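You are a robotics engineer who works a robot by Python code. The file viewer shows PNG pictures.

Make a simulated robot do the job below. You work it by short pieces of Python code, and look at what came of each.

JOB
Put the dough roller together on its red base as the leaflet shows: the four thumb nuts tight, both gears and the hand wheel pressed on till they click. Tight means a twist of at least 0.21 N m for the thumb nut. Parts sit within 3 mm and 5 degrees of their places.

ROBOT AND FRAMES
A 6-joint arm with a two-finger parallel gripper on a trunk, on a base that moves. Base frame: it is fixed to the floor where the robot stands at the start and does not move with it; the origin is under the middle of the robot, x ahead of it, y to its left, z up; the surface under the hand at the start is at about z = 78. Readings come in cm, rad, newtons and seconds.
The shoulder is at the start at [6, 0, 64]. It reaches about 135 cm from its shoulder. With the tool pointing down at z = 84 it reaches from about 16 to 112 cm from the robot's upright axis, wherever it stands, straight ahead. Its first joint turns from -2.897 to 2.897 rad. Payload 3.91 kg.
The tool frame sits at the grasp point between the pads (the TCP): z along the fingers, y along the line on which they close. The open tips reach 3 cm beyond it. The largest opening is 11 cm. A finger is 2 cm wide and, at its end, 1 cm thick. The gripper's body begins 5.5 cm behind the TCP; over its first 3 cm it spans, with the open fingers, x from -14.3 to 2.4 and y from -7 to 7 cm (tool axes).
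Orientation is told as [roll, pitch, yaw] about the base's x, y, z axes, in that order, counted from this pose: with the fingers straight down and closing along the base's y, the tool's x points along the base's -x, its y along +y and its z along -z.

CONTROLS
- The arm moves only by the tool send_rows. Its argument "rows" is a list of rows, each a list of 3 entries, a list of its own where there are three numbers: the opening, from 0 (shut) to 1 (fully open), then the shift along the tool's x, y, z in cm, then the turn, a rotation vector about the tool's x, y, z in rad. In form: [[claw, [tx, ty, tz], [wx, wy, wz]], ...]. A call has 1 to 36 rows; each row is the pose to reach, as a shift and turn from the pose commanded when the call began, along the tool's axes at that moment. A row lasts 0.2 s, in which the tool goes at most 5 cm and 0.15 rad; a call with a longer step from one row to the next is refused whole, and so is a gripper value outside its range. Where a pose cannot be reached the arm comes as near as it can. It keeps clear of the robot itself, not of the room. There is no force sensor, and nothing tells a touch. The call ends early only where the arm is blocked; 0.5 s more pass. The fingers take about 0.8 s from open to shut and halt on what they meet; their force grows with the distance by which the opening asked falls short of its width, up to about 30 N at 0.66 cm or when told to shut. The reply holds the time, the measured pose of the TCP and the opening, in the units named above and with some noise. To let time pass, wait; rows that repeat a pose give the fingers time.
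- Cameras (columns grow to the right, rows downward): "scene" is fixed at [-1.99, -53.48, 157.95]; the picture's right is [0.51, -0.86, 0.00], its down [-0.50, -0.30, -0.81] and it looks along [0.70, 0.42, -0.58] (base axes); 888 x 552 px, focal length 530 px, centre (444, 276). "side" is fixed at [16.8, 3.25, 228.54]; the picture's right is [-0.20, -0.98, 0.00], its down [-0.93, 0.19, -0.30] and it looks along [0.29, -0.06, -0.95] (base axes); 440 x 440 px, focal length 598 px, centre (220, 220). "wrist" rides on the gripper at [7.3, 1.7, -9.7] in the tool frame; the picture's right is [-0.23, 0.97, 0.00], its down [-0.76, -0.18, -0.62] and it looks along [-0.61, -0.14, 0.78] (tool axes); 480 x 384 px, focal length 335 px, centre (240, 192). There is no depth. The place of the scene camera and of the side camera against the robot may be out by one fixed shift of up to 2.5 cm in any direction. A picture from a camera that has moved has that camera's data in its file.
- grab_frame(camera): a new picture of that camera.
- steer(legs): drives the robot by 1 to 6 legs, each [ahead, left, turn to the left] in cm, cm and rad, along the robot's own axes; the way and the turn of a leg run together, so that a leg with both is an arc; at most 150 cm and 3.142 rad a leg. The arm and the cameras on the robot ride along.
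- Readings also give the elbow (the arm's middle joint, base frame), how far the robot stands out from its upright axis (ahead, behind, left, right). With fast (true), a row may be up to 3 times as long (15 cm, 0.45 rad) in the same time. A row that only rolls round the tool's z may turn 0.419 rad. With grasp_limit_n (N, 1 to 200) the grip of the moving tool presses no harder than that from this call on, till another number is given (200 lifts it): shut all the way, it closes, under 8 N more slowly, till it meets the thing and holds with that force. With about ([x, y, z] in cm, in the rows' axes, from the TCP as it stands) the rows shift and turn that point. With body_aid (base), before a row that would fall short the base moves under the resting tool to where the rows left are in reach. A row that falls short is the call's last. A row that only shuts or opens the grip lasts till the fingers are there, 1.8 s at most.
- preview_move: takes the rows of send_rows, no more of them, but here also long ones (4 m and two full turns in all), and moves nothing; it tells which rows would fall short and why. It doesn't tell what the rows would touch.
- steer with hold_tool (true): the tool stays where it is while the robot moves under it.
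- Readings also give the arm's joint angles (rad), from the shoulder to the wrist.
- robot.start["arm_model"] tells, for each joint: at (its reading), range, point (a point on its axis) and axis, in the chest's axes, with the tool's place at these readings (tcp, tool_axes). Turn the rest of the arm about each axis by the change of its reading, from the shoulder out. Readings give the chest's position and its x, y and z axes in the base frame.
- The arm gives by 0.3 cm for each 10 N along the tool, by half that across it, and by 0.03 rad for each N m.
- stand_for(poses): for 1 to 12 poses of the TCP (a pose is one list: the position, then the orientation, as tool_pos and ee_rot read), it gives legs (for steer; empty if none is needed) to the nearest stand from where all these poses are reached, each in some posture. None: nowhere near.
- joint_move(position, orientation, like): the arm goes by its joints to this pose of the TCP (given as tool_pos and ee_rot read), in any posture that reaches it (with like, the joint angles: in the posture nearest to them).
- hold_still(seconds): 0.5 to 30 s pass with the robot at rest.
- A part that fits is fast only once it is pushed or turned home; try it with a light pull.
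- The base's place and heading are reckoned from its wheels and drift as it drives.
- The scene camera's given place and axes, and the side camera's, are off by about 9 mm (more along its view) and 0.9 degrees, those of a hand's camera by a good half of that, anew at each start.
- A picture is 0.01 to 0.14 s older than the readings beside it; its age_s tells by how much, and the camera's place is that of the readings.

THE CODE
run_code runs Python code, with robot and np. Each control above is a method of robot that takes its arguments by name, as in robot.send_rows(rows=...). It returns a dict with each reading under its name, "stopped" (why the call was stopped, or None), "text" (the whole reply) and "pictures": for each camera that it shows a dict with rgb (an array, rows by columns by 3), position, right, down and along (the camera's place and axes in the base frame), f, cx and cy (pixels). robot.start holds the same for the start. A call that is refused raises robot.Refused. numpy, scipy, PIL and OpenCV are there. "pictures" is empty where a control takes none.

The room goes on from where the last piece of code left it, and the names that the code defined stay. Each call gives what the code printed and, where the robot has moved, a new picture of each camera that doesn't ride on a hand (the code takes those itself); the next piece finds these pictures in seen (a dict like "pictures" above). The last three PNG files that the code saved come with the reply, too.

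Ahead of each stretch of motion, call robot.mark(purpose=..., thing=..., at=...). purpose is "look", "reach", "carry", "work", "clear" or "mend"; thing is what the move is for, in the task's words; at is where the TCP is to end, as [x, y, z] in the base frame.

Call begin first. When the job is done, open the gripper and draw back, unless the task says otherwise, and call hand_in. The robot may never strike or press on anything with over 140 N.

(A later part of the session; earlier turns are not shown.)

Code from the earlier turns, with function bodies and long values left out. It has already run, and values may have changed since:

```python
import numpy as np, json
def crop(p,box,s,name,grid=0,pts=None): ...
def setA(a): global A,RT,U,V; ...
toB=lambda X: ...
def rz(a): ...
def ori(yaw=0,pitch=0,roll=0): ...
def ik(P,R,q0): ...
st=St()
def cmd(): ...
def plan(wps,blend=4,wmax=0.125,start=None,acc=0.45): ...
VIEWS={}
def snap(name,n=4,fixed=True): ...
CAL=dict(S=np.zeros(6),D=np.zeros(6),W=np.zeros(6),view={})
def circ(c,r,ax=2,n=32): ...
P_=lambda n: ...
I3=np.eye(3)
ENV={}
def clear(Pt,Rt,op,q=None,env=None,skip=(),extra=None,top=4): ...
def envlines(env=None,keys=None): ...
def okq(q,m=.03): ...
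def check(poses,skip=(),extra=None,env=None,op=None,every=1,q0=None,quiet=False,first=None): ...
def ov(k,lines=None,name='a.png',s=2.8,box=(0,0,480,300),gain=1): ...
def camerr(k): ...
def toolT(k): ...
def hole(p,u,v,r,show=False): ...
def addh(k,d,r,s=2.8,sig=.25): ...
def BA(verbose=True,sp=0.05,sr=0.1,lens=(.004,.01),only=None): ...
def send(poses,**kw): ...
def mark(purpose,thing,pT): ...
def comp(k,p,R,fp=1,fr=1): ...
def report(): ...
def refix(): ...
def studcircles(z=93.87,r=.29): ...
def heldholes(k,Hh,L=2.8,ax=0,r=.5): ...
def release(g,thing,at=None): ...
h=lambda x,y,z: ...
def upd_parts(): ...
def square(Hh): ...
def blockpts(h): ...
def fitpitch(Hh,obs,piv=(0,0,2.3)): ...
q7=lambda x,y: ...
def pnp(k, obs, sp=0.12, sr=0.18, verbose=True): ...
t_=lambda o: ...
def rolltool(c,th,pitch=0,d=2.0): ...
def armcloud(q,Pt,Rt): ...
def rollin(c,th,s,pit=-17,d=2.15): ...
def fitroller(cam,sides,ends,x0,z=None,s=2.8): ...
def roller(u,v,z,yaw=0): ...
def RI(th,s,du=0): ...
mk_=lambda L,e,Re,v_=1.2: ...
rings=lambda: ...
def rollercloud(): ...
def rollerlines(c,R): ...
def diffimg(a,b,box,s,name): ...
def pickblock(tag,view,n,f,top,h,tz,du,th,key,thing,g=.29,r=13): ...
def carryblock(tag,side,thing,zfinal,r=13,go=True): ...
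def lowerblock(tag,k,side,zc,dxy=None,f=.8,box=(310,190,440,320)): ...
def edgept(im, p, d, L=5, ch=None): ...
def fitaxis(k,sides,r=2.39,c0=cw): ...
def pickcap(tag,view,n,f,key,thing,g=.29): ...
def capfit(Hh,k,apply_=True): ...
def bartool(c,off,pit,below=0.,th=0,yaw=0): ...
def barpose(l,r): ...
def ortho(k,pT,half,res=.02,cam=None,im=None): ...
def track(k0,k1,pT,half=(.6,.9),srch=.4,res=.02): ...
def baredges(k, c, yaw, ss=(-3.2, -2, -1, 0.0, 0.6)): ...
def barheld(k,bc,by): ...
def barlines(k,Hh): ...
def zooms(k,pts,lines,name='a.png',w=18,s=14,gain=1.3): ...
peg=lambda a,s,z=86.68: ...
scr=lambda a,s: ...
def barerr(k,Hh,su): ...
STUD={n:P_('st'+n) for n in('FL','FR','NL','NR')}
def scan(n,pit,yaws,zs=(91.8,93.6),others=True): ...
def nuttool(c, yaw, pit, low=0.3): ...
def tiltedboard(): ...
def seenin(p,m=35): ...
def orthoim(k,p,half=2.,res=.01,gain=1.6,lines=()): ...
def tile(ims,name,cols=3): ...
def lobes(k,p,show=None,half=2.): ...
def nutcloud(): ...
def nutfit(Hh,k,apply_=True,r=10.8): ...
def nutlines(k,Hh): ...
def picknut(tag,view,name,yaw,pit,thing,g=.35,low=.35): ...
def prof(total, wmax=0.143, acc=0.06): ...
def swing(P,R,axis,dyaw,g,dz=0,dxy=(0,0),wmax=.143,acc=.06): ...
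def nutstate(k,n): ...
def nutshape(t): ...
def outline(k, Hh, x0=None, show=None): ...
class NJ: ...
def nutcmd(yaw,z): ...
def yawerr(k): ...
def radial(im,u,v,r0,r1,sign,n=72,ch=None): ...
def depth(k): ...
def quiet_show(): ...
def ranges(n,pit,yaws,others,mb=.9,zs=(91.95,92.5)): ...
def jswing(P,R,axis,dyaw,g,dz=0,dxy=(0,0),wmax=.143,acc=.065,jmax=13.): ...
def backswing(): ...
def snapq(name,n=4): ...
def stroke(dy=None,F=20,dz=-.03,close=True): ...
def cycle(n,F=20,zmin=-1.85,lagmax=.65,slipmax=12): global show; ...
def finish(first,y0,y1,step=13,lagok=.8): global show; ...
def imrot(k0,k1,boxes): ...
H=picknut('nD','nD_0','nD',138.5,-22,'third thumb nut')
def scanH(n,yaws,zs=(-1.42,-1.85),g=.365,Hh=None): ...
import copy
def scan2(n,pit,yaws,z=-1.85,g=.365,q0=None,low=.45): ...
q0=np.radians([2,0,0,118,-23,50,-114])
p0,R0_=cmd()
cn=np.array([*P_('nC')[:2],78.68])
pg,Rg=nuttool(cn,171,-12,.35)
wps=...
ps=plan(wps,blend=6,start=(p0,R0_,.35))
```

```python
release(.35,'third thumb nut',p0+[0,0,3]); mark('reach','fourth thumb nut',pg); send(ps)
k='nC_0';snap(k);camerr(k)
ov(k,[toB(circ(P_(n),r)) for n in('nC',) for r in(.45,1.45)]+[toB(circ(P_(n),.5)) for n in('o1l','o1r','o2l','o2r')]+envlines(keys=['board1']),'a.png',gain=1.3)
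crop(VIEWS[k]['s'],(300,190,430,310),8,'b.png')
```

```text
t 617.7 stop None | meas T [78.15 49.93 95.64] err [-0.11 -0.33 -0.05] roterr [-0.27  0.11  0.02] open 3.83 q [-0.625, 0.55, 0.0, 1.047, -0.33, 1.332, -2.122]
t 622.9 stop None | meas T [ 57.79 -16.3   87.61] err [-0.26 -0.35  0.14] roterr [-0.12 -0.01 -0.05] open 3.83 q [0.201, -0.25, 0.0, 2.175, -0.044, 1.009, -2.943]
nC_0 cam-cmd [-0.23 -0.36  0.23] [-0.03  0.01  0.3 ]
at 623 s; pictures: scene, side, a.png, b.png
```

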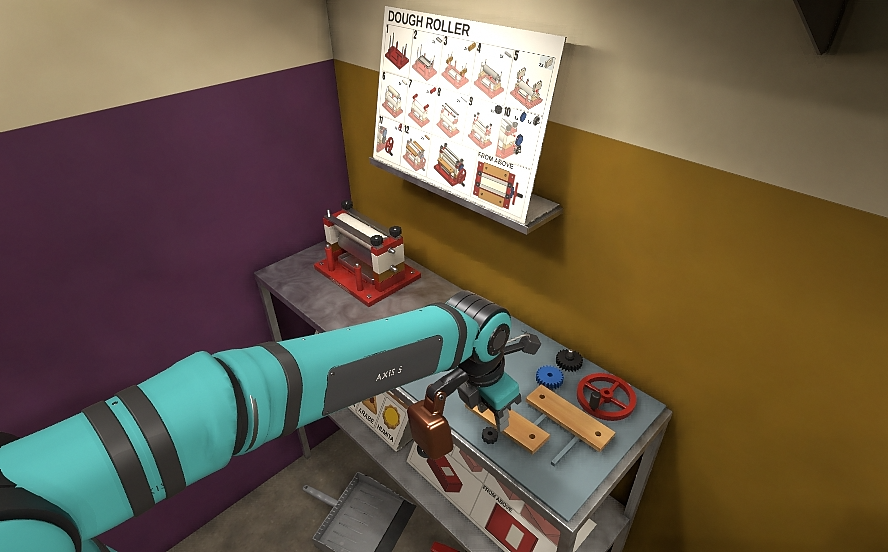

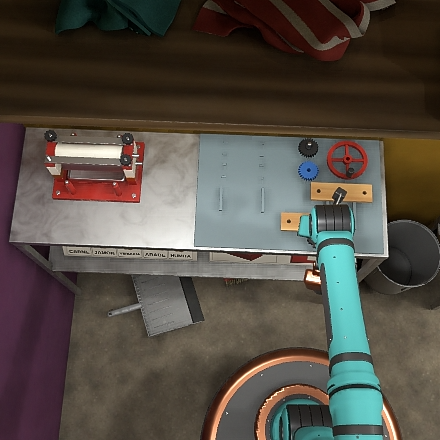

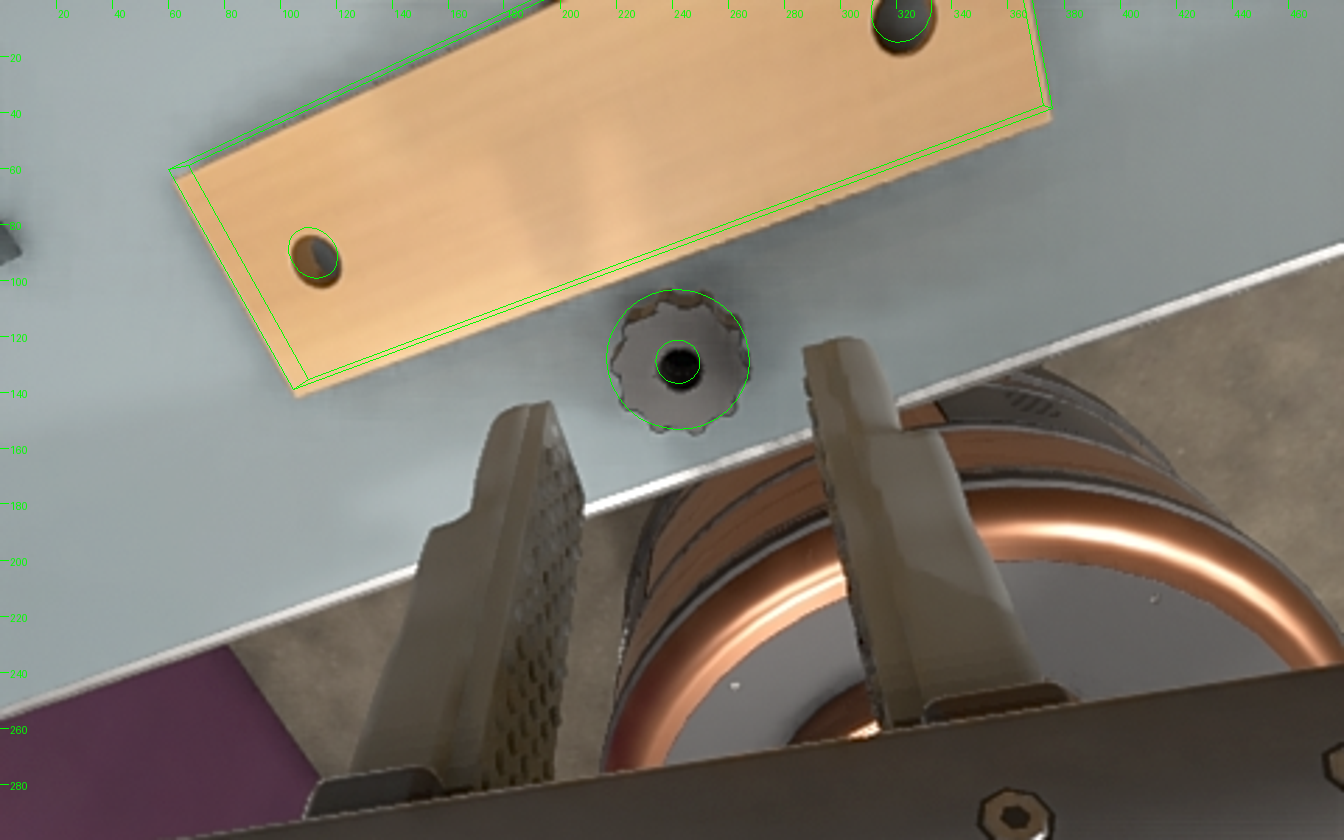

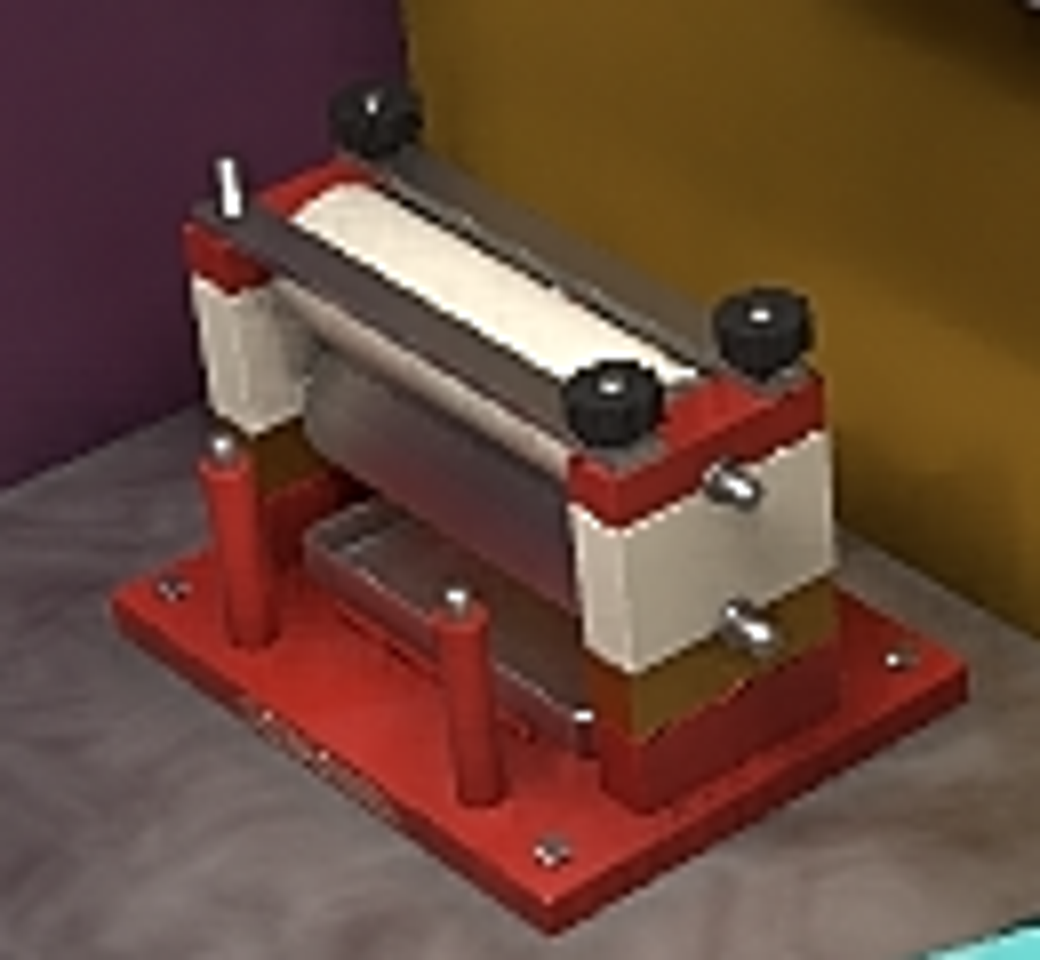

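```python
k='nC_0'
addh(k,{'nC':(679,370)},8,s=2.8);addh(k,{'o1l':(317,261)},9,s=2.8)
BA(sp=.12,sr=.13,verbose=False);camerr(k)
print({n:(P_(n).round(2),CAL['sd'][n].round(2)) for n in('nC','o1l','o1r')})
ov(k,[toB(circ(P_(n),r)) for n in('nC',) for r in(.45,1.45)]+[toB(circ(P_(n),.53)) for n in('o1l','o1r','o2l','o2r')]+envlines(keys=['board1']),'a.png',gain=1.3,box=(40,0,400,200),s=3.7)
cn=np.array([*P_('nC')[:2],78.68]);pg,Rg=nuttool(cn,171,-12,.35);pc,Rc=comp(k,pg,Rg,1,.6);print(pg.round(2),pc.round(2));check([(pg,Rg,.35)],first=(pg,Rg,.35))
```

```text
nC [0.56 0.06 7.84 0.11]; 
o1l [-0.18  0.39  9.16  0.09]; 
nC_0 cam-cmd [-0.08 -0.36  0.2 ] [-0.04 -0.05  0.26]
{'nC': (array([ 58.33, -16.  ,  80.24]), array([0.11, 0.09, 0.07])), 'o1l': (array([62.93, -9.85, 79.67]), array([0.1 , 0.09, 0.07])), 'o1r': (array([ 62.71, -21.81,  80.59]), array([0.12, 0.09, 0.08]))}
[ 58.04 -15.96  82.17] [ 58.12 -15.6   81.97]
1 rows; q end [  11.  -12.    0.  129.   -3.   51. -167.] max step [1. 2. 0. 4. 0. 7. 1.] 
   [(0.35, 'mat', 'tip', 0), (0.43, 'board1', 'tip', 0), (0.45, 'nutC', 'tip', 0), (1.03, 'table', 'tip', 0), (2.67, 'rails', 'tip', 0)]
at 623 s; pictures: a.png
```

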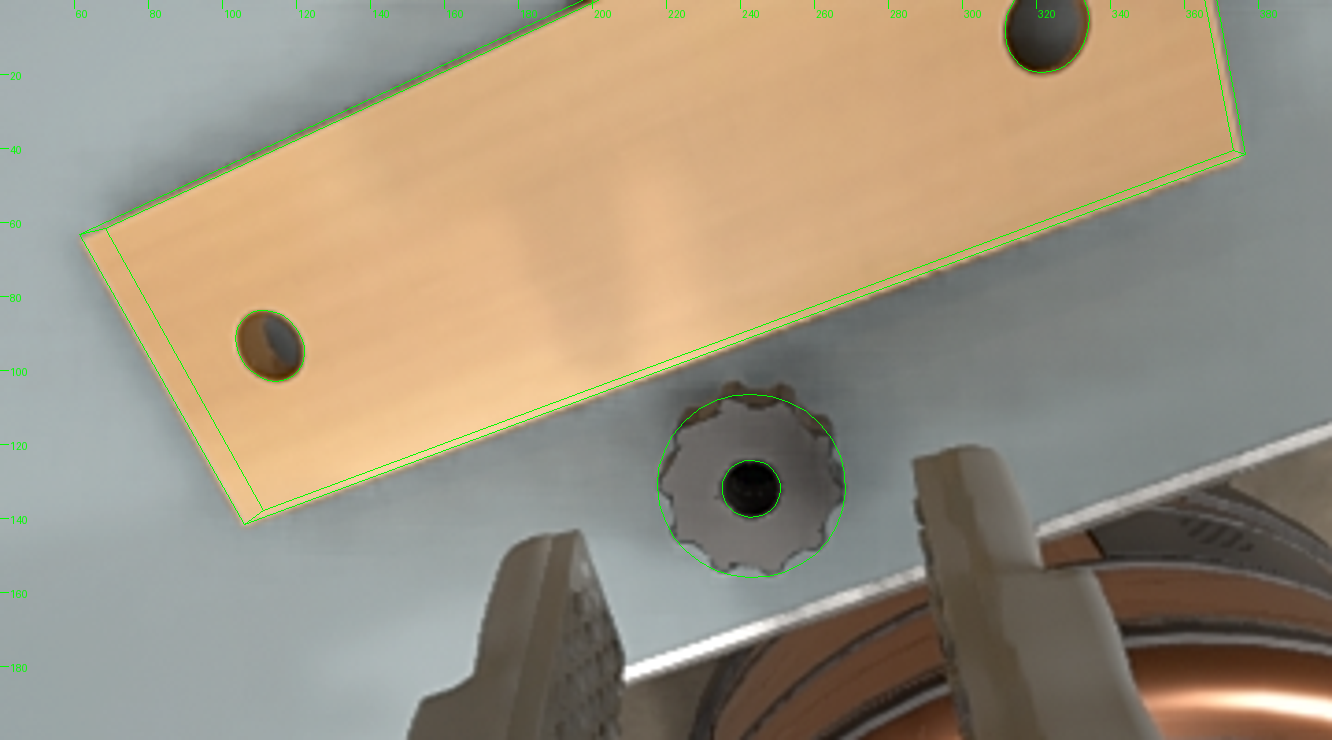

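```python
H3=H
H=picknut('nC','nC_0','nC',171,-12,'fourth thumb nut',low=.3)
if H is not None: print(outline('nC_2',H))
```

```text
4 rows; q end [  10.  -12.    0.  129.   -3.   51. -167.] max step [1. 1. 0. 2. 0. 3. 1.] 
   [(0.1, 'nutC', 'tip', 2), (0.17, 'mat', 'tip', 3), (0.38, 'board1', 'tip', 3), (0.85, 'table', 'tip', 3), (2.77, 'rails', 'tip', 3)]
t 624.2 stop None | meas T [ 57.82 -15.96  82.26] err [-0.27 -0.36  0.27] roterr [-0.19 -0.03  0.1 ] open 3.83 q [0.192, -0.215, 0.0, 2.253, -0.051, 0.897, -2.925]
off [-0.18  0.09  0.06] [-0.22 -0.01  0.14]
t 625.5 stop None | meas T [ 57.86 -16.    82.23] err [-0.23 -0.4   0.24] roterr [-0.09  0.24  0.11] open 2.77 q [0.194, -0.213, 0.0, 2.251, -0.049, 0.901, -2.929]
nC_2 cam-cmd [-0.26 -0.38  0.2 ] [-0.18  0.18  0.5 ]
in tool [-0.23 -0.01  3.53] [ 0.205  0.003 -0.979]
hole px [246.7  163.98  14.77] shift [-0.05  0.05 -0.01]
[-0.28  0.05  3.52]
(array([ 0.19090953, -0.08282982, -0.01684562,  1.84656466]), np.float64(22.8))
at 625 s; pictures: scene, side, b.png, a.png
```

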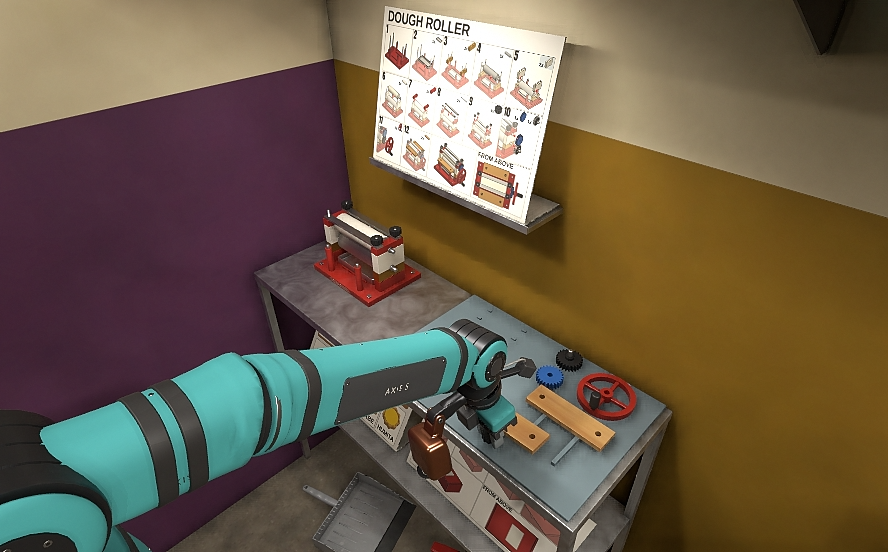

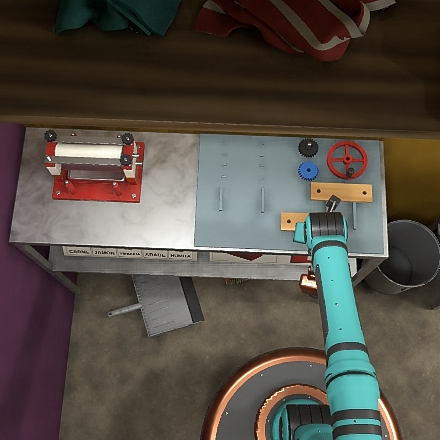

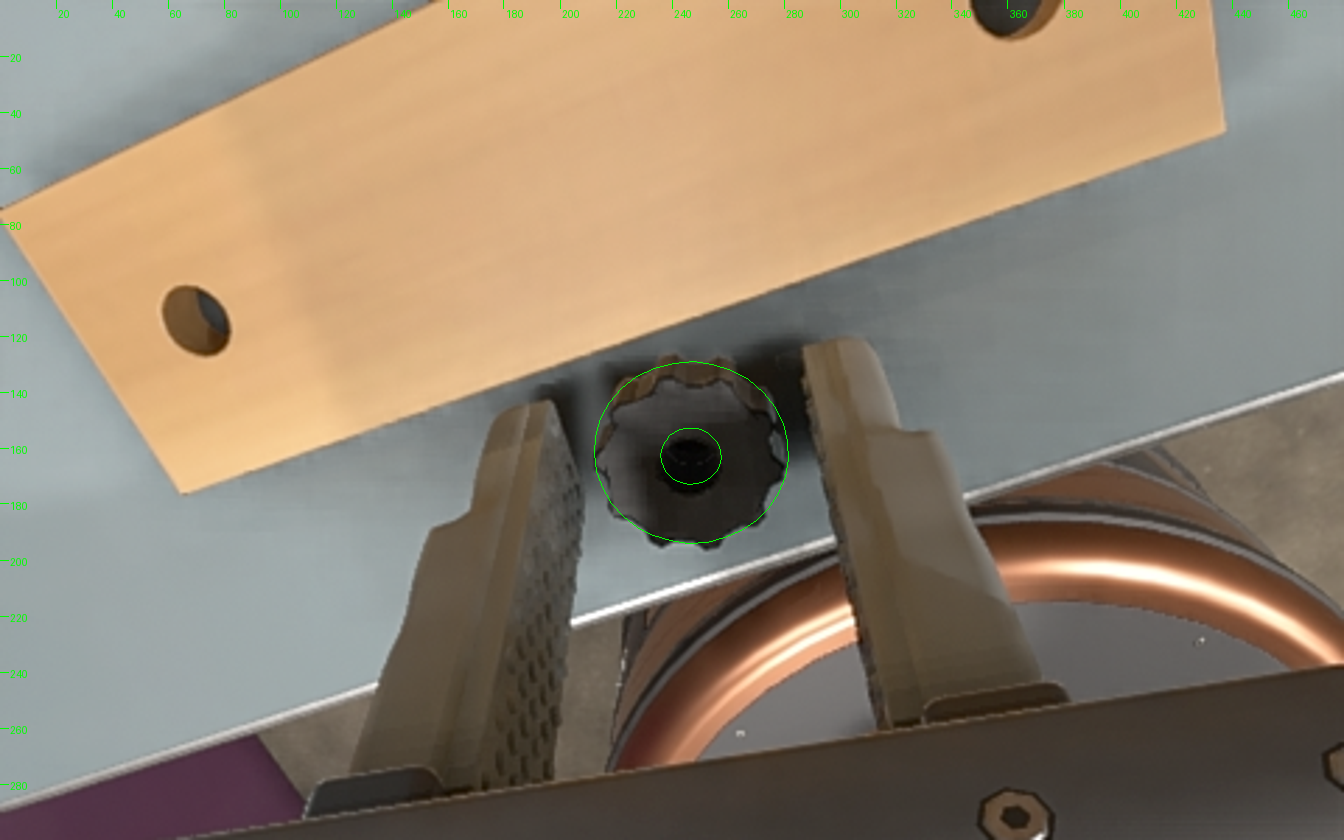

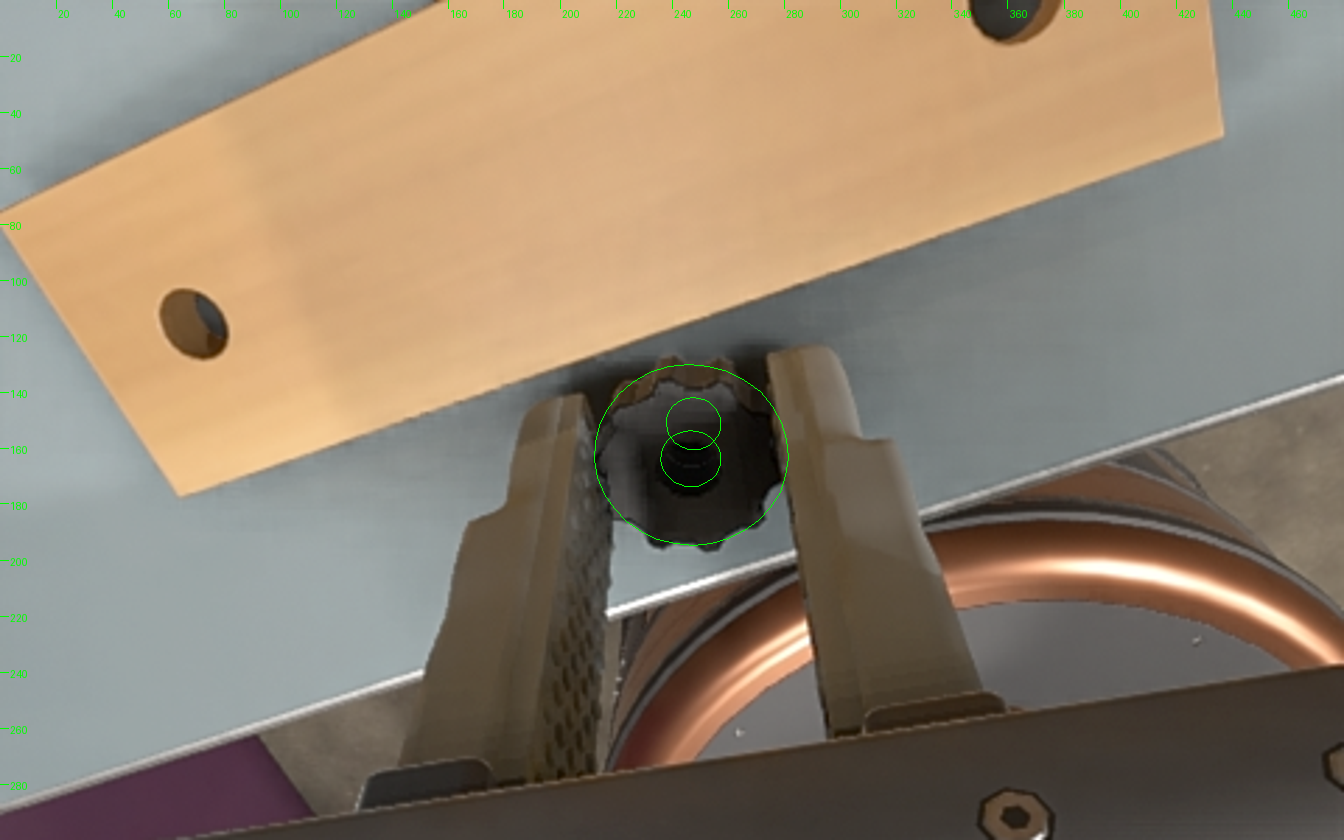

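```python
cs=[]
for k,g in(('nC_1',(196,321)),('nC_2',(194,324))):
    u,v,r,e=hole(VIEWS[k]['w'],g[0]/2.8,g[1]/2.8,12);obs={'o1l':(u,v)}
    for p in[(60.6,-7.85,79.5),(60.3,-23.8,80.75)]:
        uv,d,sc=track('nC_0',k,np.array(p),half=(.7,.7));print(k,p,d,round(sc,3));obs[p]=uv
    pnp(k,obs,sp=.15);camerr(k)
    c=np.array([*P_('nC')[:2],78.68]);P,Rt=toolT(k);cs.append(Rt.T@(c-P));print('nut in tool',cs[-1].round(2),(Rt.T@I3[:,2]).round(3))
H.c=np.mean(cs,0);H.c[1]=0;x,s,m=outline('nC_2',H,show=True);print(H.c,x,s);m.save('a.png')
p0,R0_=cmd();n='NL'
Rh=NJ.Re.T@rz(216)@H.R.T;ph=np.array([STUD[n][0]+.36,STUD[n][1]-.13,94.35])-Rh@H.c
wps=[dict(p=p0+[-.3,0,5],R=R0_),dict(p=[62,12,96],R=ori(185,-12)),dict(p=[67,43,100.3],R=ori(208,-12)),dict(p=ph+[0,0,2.0],R=Rh),dict(p=ph,v=1.3)]
ps=[(p0,R0_,0.)]+plan(wps,blend=6);check(ps,extra=H.cloud,op=2.7)
```

```text
nC_1 (60.6, -7.85, 79.5) [-0.16  0.08] 0.969
nC_1 (60.3, -23.8, 80.75) [-0.14  0.12] 0.88
pnp [ 0.03 -0.13 -0.12  0.07  0.    0.04] res [-0.1 -0.   0.1 -0.1  0.1  0. ]
nC_1 cam-cmd [-0.08 -0.36  0.23] [-0.11 -0.    0.44]
nut in tool [-0.42 -0.01  3.53] [ 0.208  0.002 -0.978]
nC_2 (60.6, -7.85, 79.5) [-0.22  0.  ] 0.973
nC_2 (60.3, -23.8, 80.75) [-0.22  0.  ] 0.898
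pnp [-0.07 -0.17 -0.08  0.06 -0.03 -0.01] res [-0.  -0.1 -0.   0.1 -0.  -0. ]
nC_2 cam-cmd [-0.04 -0.38  0.19] [-0.17  0.12  0.49]
nut in tool [-0.44 -0.03  3.48] [ 0.206  0.003 -0.979]
[-0.42790608  0.          3.50578831] [ 0.05526309 -0.04196427 -0.04985141  1.34782994] 22.7
22 rows; q end [ -35.   28.    0.   62.   -3.   77. -168.] max step [5. 4. 0. 6. 1. 3. 3.] 
   [(-0.21, 'mat', 'held', 0), (0.41, 'studs', 'held', 21), (0.46, 'board1', 'tip', 0), (0.47, 'table', 'held', 0), (2.32, 'nutFL', 'tip', 21), (2.39, 'tieN', 'held', 21), (2.46, 'whiteB', 'held', 21), (2.79, 'redL', 'held', 21), (2.99, 'rails', 'tip', 0)]
at 625 s; pictures: a.png
```

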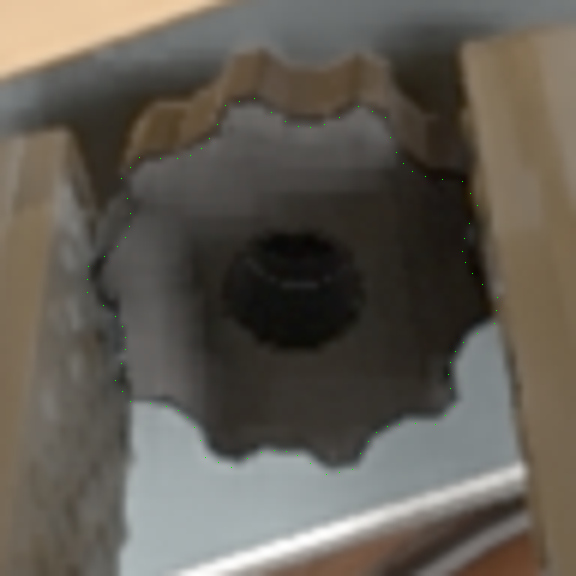

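```python
mark('carry','fourth thumb nut',ph-[0,0,1.9]);send(ps,grasp_limit_n=200)
k='nC_3';snap(k);camerr(k);x,s,m=outline(k,H,show=True);print(x,s);m.save('b.png');nutstate(k,'NL')
ov(k,nutlines(k,H)+studcircles()+[toB(circ(P_(n),.45)) for n in('sFL','sNL','sFR','sNR')]+[toB(circ(P_(n),.15)) for n in('pFL','pNL','pFR','pNR')],'a.png',gain=1.3)
```

```text
t 630.4 stop None | meas T [72.8  49.85 97.87] err [-0.12 -0.15  0.  ] roterr [-0.03  0.01  0.01] open 2.71 q [-0.606, 0.48, 0.0, 1.101, -0.047, 1.349, -2.929]
nC_3 cam-cmd [-0.26 -0.09  0.1 ] [0.02 0.03 0.31]
[-0.04947537  0.00619155  0.11367928  2.50176935] 23.0
nC_3 nut by cam [ 0.1  -0.22  0.65] by reading [ 0.24 -0.28  0.56] cmd [ 0.36 -0.13  0.56] open 2.71
at 630 s; pictures: scene, side, b.png, a.png
```

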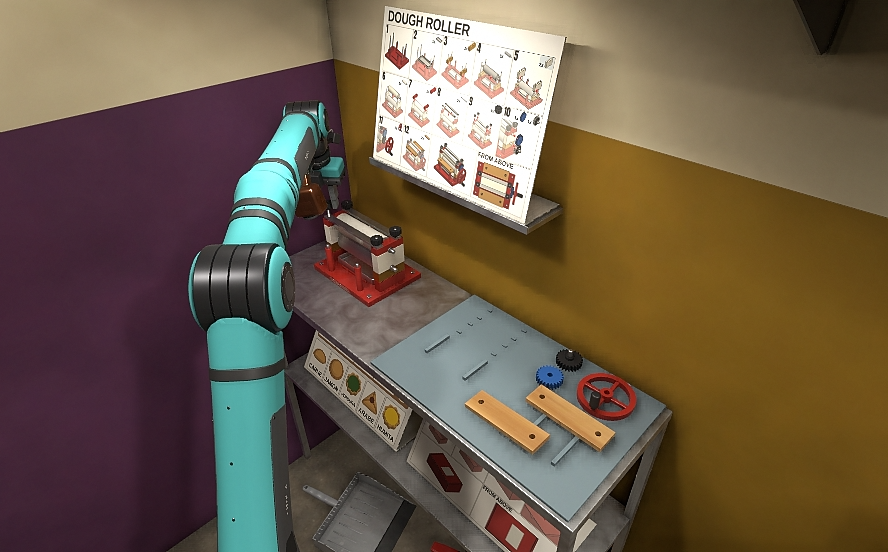

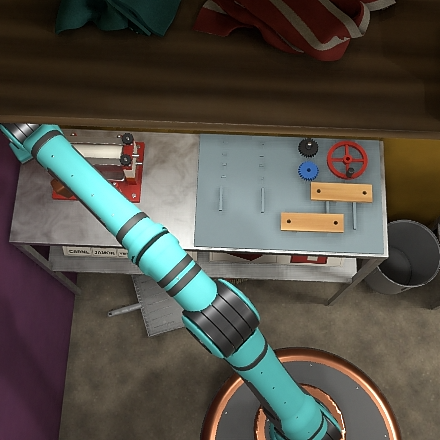

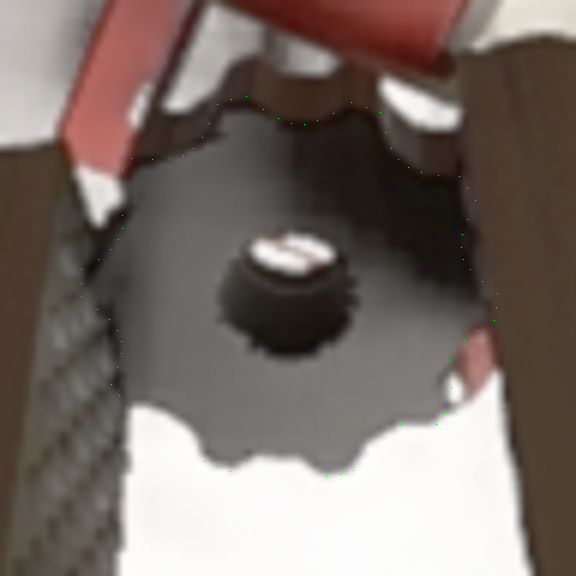

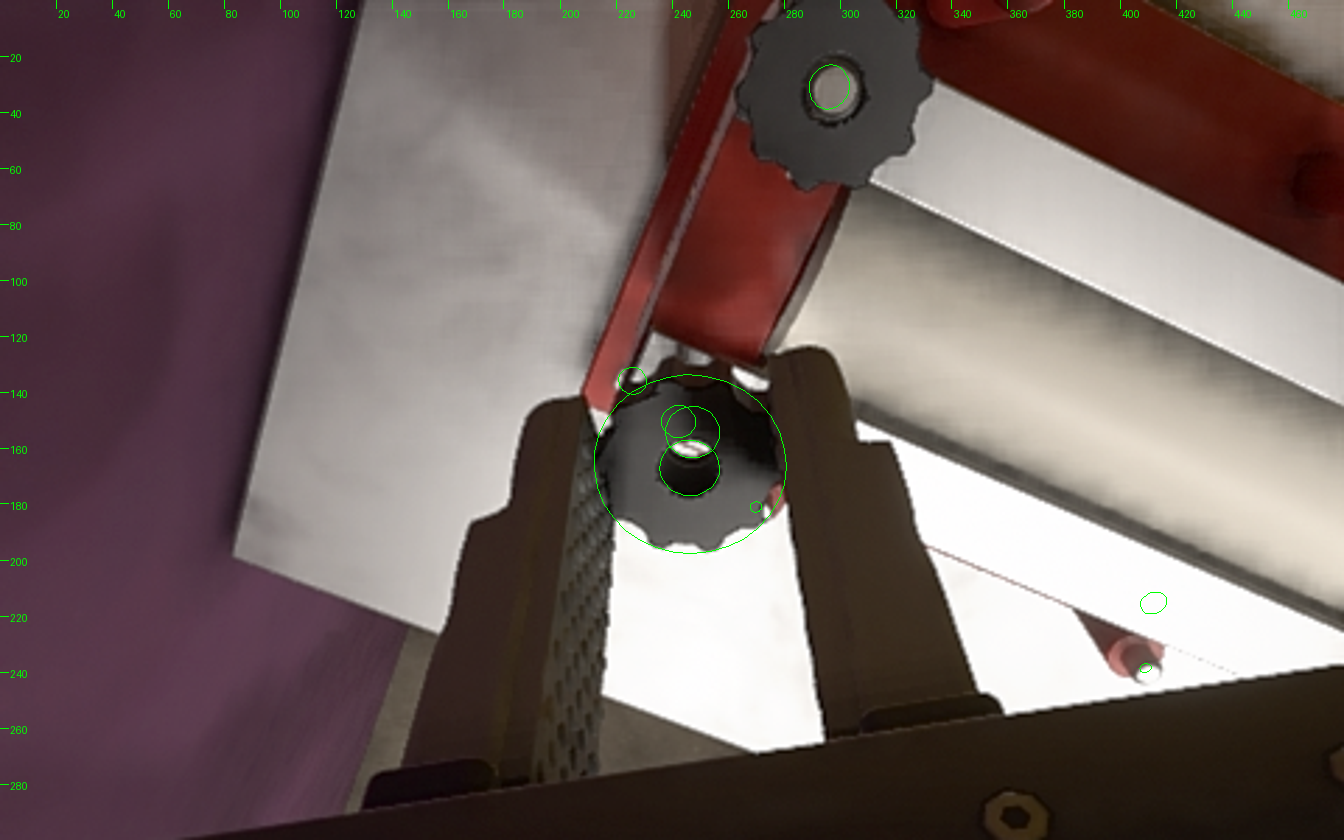

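```python
k='nC_3'
zooms(k,[STUD['FL'],P_('pNR'),P_('pNL'),STUD['NL']+[.6,.3,-1.2]],[toB(circ(STUD['FL'],.03)),toB(circ(P_('pNR'),.04)),toB(circ(P_('pNL'),.04))]+[toB(circ(STUD['NL']+[0,0,z],.38)) for z in(-1.85,)],'a.png',w=16,s=13,gain=1.0)
im=VIEWS[k]['w']['rgb'];print(radial(im,297.5,32.2,5.5,9.6,-1),radial(im,297.5,32.2,10,14.5,+1))
```

```text
[78.42 50.3  93.8 ] [296.63  30.83] (280, 14)
[68.99 34.82 86.67] [409.12 238.6 ] (393, 222)
[69.02 46.82 86.66] [270.05 181.07] (254, 165)
[73.42 50.61 92.59] [242.86 129.27] (226, 113)
[298.35006455  32.16576955   7.88481011] [297.66414898  32.45711834  12.30265472]
at 630 s; pictures: a.png
```

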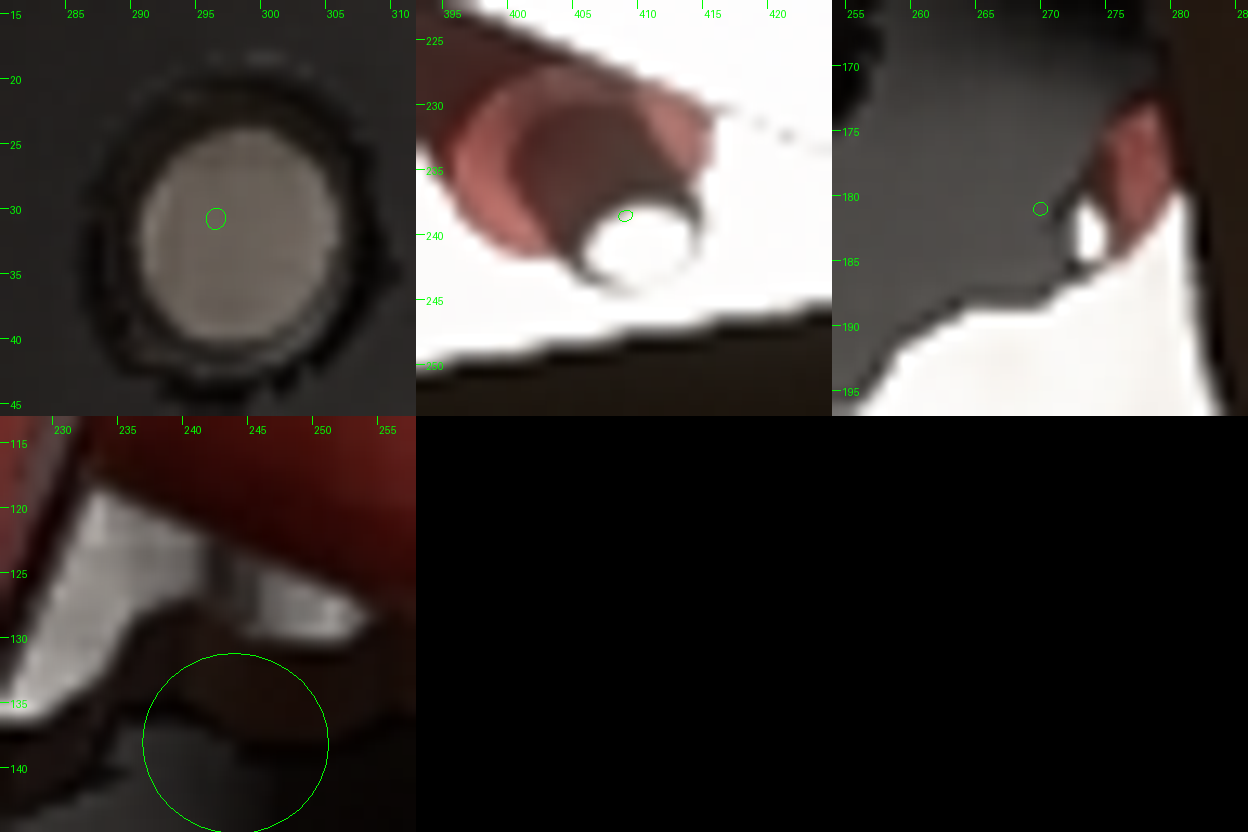

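```python
k='nC_3'
pnp(k,{tuple(STUD['FL']):(298.3,32.1),'pNR':(410.2,240.8),'pNL':(271.6,182.8)},sp=.15,sr=.18);camerr(k)
x,s=outline(k,H);print(x)
H2=copy.copy(H);H2.c=H.c.copy();nutfit(H2,k);print(H2.c.round(2))
for Hh in(H,H2):
    c,R=Hh.world(k);print((c-STUD['NL']).round(2),R[:,2].round(3))
```

```text
pnp [-0.04 -0.07  0.08  0.11 -0.05 -0.07] res [ 0.1  0.2  0.3 -0.3 -0.6 -0.2]
nC_3 cam-cmd [-0.24 -0.02 -0.01] [ 0.13 -0.05  0.35]
[-0.04947537  0.00619155  0.11367928  2.50176935]
hole px [246.33 167.68  10.75] shift [-0.02 -0.   -0.  ]
[-0.45 -0.    3.5 ]
[ 0.12 -0.14  0.55] [-0.006 -0.004  1.   ]
[ 0.1  -0.15  0.55] [-0.006 -0.004  1.   ]
at 630 s; pictures: none, as the robot has not moved
```

```python
H.c=np.array([-.45,0,3.5])
NJ.n='NL';NJ.tag='nC';NJ.thing='fourth thumb nut';NJ.AX=STUD['NL'][:2]+[.28,.01];NJ.y0=217;NJ.y1=145;NJ.g=.365
p1,R1=nutcmd(217,.3);p2,_=nutcmd(217,-1.45)
ps=plan([dict(p=p1,R=R1,v=.5),dict(p=p2,v=.5)],blend=.2);check(ps,extra=H.cloud,op=2.7)
mark('carry','fourth thumb nut',p2);send(ps)
k='nC_4';snap(k);x,s,m=outline(k,H,show=True);print(x,s);m.save('b.png');camerr(k);nutstate(k,'NL')
p0,R0_=cmd();a=p0+R0_@H.c
check(jswing(p0,R0_,a[:2],NJ.y1-NJ.y0,NJ.g,dz=-.45))
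```

```text
5 rows; q end [ -35.   28.    0.   65.   -2.   75. -169.] max step [0. 1. 0. 1. 0. 0. 1.] 
   [(0.2, 'studs', 'held', 1), (0.38, 'tieN', 'held', 4), (0.77, 'whiteB', 'held', 4), (0.78, 'redL', 'held', 4), (1.61, 'nutFL', 'tip', 3), (2.28, 'tieF', 'tip', 4)]
t 631.8 stop None | meas T [72.66 49.98 96.26] err [-0.2  -0.17  0.4 ] roterr [-0.21 -0.12 -0.06] open 2.68 q [-0.607, 0.482, 0.0, 1.131, -0.044, 1.319, -2.944]
[-0.05874366 -0.00700189  0.09365861  3.3799709 ] 22.3
nC_4 cam-cmd [-0.3  -0.06  0.37] [-0.18 -0.    0.36]
nC_4 nut by cam [-0.02 -0.06 -1.08] by reading [ 0.09 -0.17 -1.05] cmd [ 0.28  0.01 -1.45] open 2.68
11 rows; q end [-37.  33.   0.  57. -12.  89. -95.] max step [0. 1. 0. 1. 1. 2. 8.] 
   [(0.42, 'tieN', 'tip', 8), (0.76, 'redL', 'tip', 10), (0.84, 'whiteB', 'tip', 0), (0.87, 'lwall', 'copper', 10), (1.42, 'studs', 'tip', 10), (1.59, 'nutFL', 'tip', 10), (2.03, 'tieF', 'tip', 0), (2.79, 'whiteL', 'tip', 7)]
at 632 s; pictures: scene, side, b.png
```

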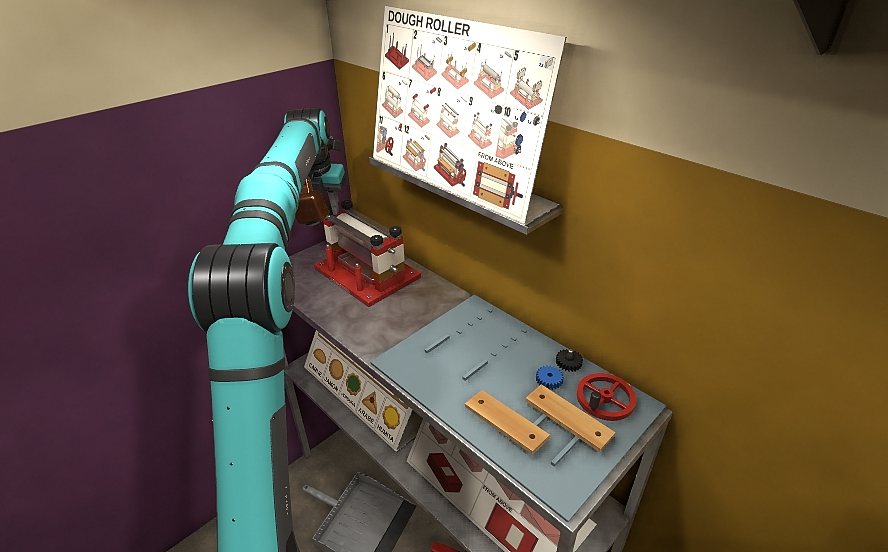

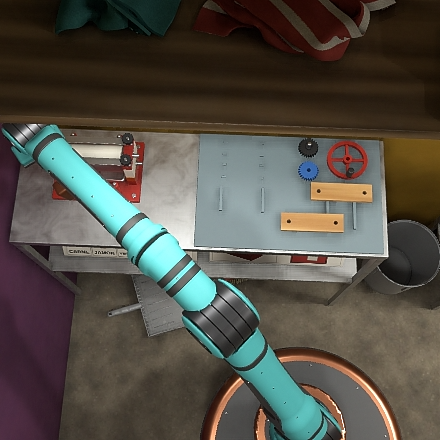

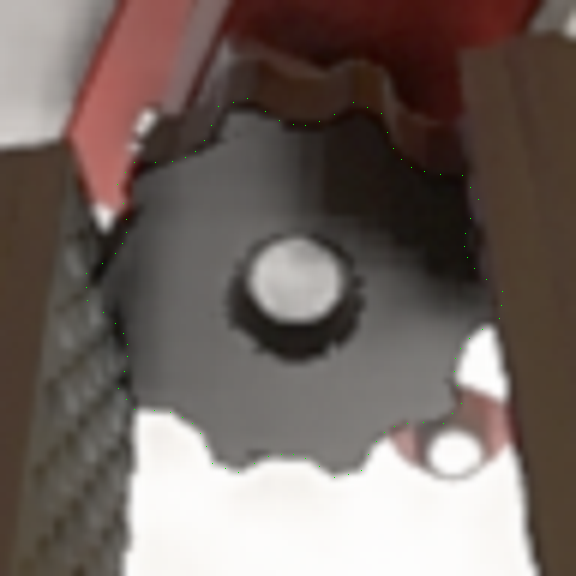

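```python
NJ.i=1;NJ.tot=0;NJ.z=-1.42;NJ.x=outline('nC_4',H)[0]
ke,xe,m,slip,lag=stroke(F=200,dz=-.08,close=False)
if lag<1.0 and abs(slip)<10: cycle(3,F=20,lagmax=.95,zmin=-1.8)
```

```text
t 634.5 stop None | meas T [72.72 50.4  96.23] err [-0.14 -0.1   0.45] roterr [0.07 0.12 0.47] open 2.68 q [-0.648, 0.565, 0.0, 0.993, -0.208, 1.559, -1.662]
nC_e1 t 634.5 open 2.68 xy [-0.02  0.  ] slip 0.9 total 71 lag [0.07 0.12 0.47] read [ 0.13 -0.08 -1.08] 
nC_s2 xy [-0.06  0.04] stud-hole [-0.43 -2.46] read [ 0.09 -0.24 -1.36] | nC_e2 t 642.1 open 2.69 xy [ 0.05 -0.05] slip -0.6 total 144 lag [0.16 0.34 0.4 ] read [ 0.03 -0.06 -1.4 ] 
nC_s3 xy [-0.05 -0.15] stud-hole [-0.03 -2.31] read [ 0.13 -0.3  -1.36] | nC_e3 t 649.1 open 2.71 xy [ 0.06 -0.04] slip 2.4 total 213 lag [0.28 0.33 0.48] read [ 0.1  -0.08 -1.37] 
nC_s4 xy [-0.04 -0.07] stud-hole [-0.1  -2.11] read [ 0.19 -0.22 -1.45] | nC_e4 t 655.8 open 2.67 xy [ 0.09 -0.05] slip 1.4 total 284 lag [0.1  0.45 0.44] read [ 0.05 -0.02 -1.28]
at 656 s; pictures: scene, side, b.png
```

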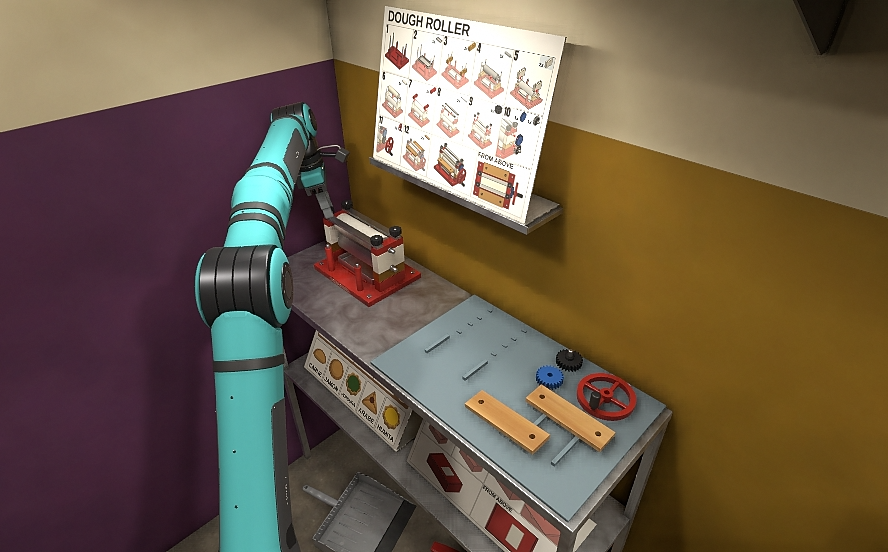

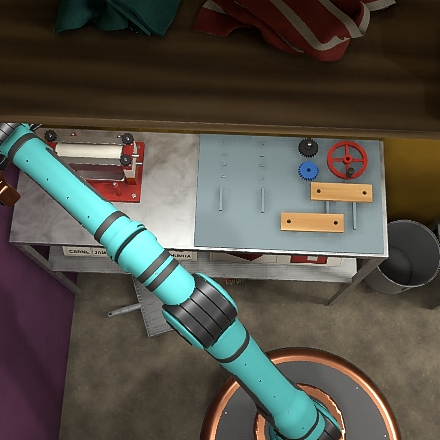

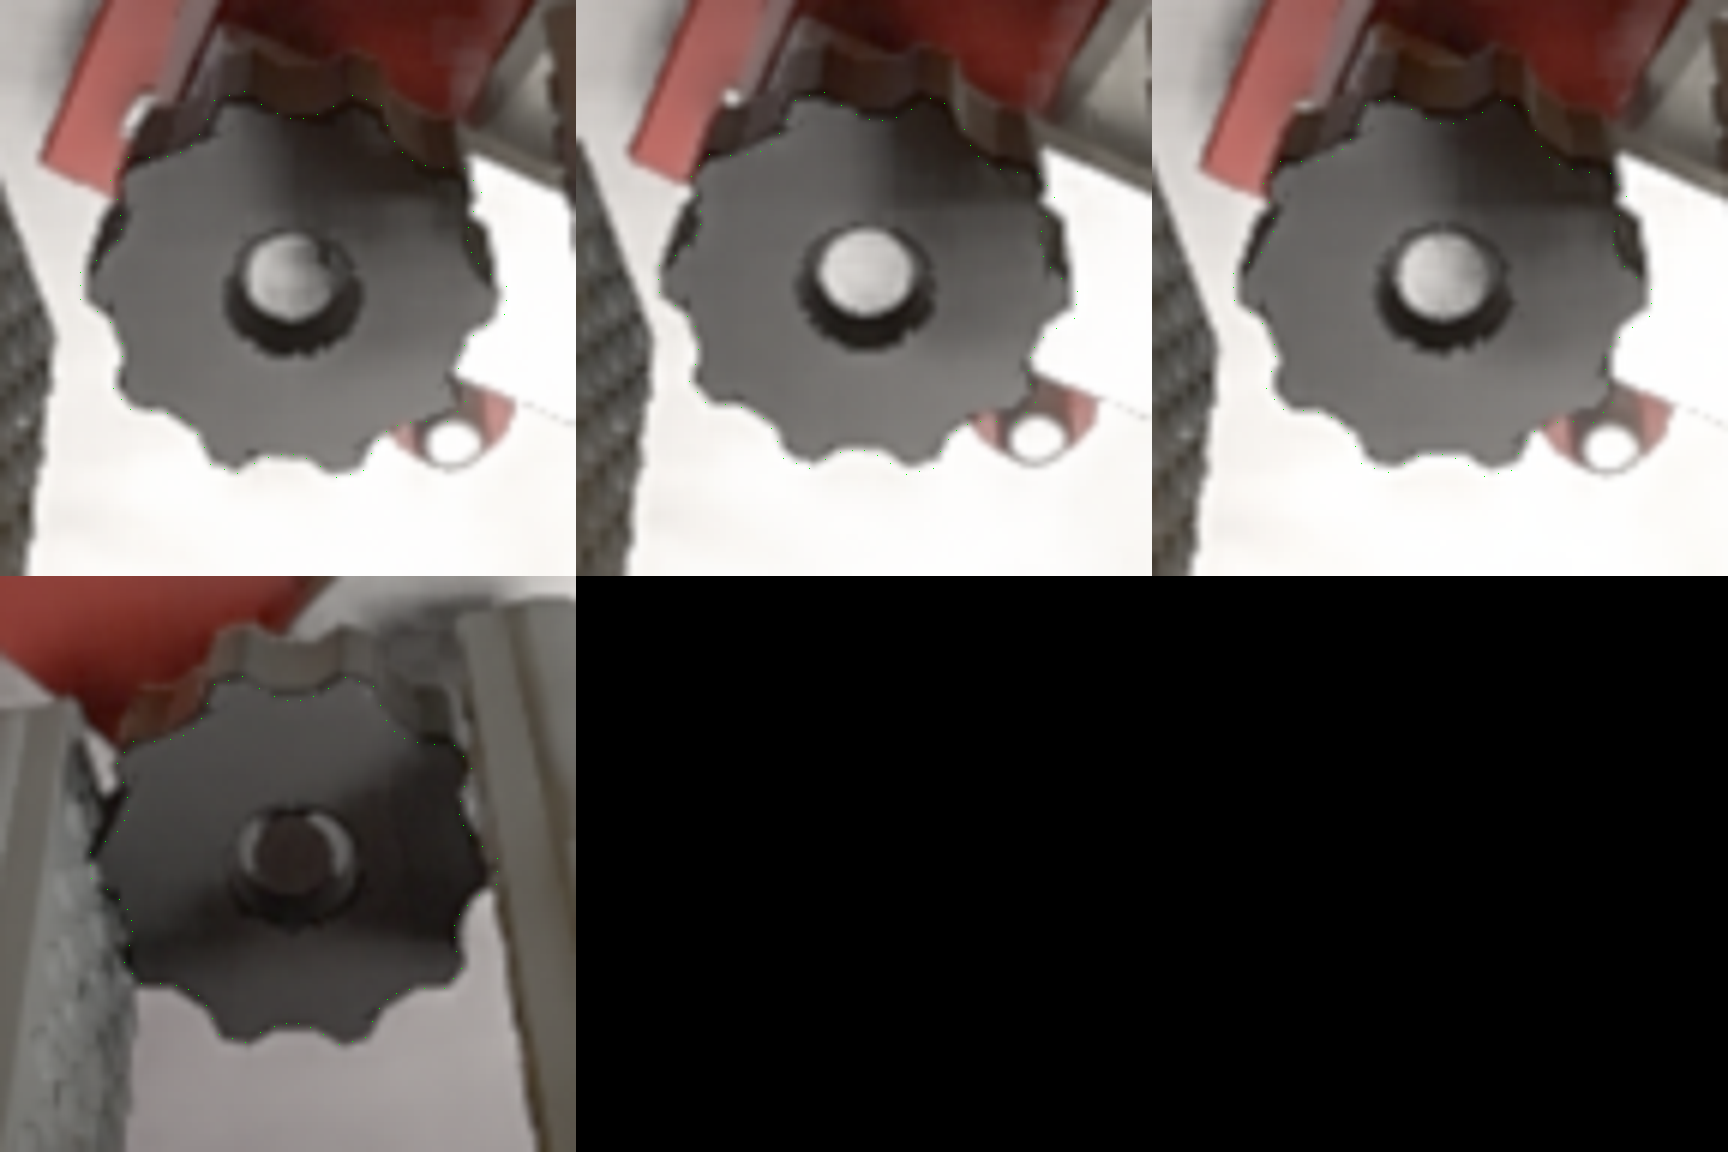

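```python
NJ.AX=NJ.AX+[.02,.04];cycle(8,F=20,lagmax=.95,zmin=-1.75)
```

```text
nC_s5 xy [-0.08  0.02] stud-hole [-0.23 -1.88] read [ 0.17 -0.18 -1.38] | nC_e5 t 662.7 open 2.66 xy [ 0.05 -0.03] slip 0.1 total 356 lag [-0.01  0.39  0.08] read [ 0.07 -0.03 -1.39] 
nC_s6 xy [ 0.09 -0.06] stud-hole [-0.22 -1.6 ] read [ 0.24 -0.15 -1.53] | nC_e6 t 669.5 open 2.66 xy [ 0.03 -0.02] slip 1.9 total 426 lag [0.02 0.44 0.42] read [ 0.15 -0.18 -1.63] 
nC_s7 xy [ 0.1  -0.05] stud-hole [-0.3  -1.45] read [ 0.14 -0.22 -1.57] | nC_e7 t 676.2 open 2.67 xy [ 0.08 -0.03] slip 1.9 total 496 lag [0.04 0.57 0.24] read [ 0.01 -0.14 -1.52] 
nC_s8 xy [ 0.09 -0.02] stud-hole [-0.26 -1.14] read [ 0.13 -0.06 -1.53] | nC_e8 t 682.9 open 2.63 xy [ 0.   -0.03] slip 1.8 total 566 lag [-0.09  0.38  0.01] read [ 0.17 -0.05 -1.47] 
nC_s9 xy [ 0.03 -0.  ] stud-hole [-0.09 -0.98] read [ 0.09 -0.17 -1.46] | nC_e9 t 689.7 open 2.66 xy [ 0.08 -0.03] slip 0.2 total 638 lag [0.11 0.38 0.05] read [ 0.11 -0.03 -1.58] 
nC_s10 xy [ 0.17 -0.06] stud-hole [-0.15 -0.6 ] read [ 0.25 -0.13 -1.5 ] | nC_e10 t 696.4 open 2.63 xy [ 0.13 -0.03] slip -0.9 total 711 lag [0.11 0.17 0.01] read [ 0.31 -0.12 -1.64] 
nC_s11 xy [0.14 0.  ] stud-hole [-0.42 -0.25] read [ 0.2  -0.15 -1.57] | nC_e11 t 703.2 open 2.65 xy [ 0.06 -0.03] slip -0.8 total 784 lag [-0.12  0.54  0.16] read [ 0.14 -0.22 -1.66] 
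nC_s12 xy [0.07 0.  ] stud-hole [-0.41 -0.05] read [ 0.17 -0.19 -1.73] | nC_e12 t 709.9 open 2.64 xy [ 0.08 -0.04] slip 1.3 total 854 lag [ 0.02  0.44 -0.21] read [ 0.11 -0.08 -1.71]
at 710 s; pictures: scene, side, b.png
```

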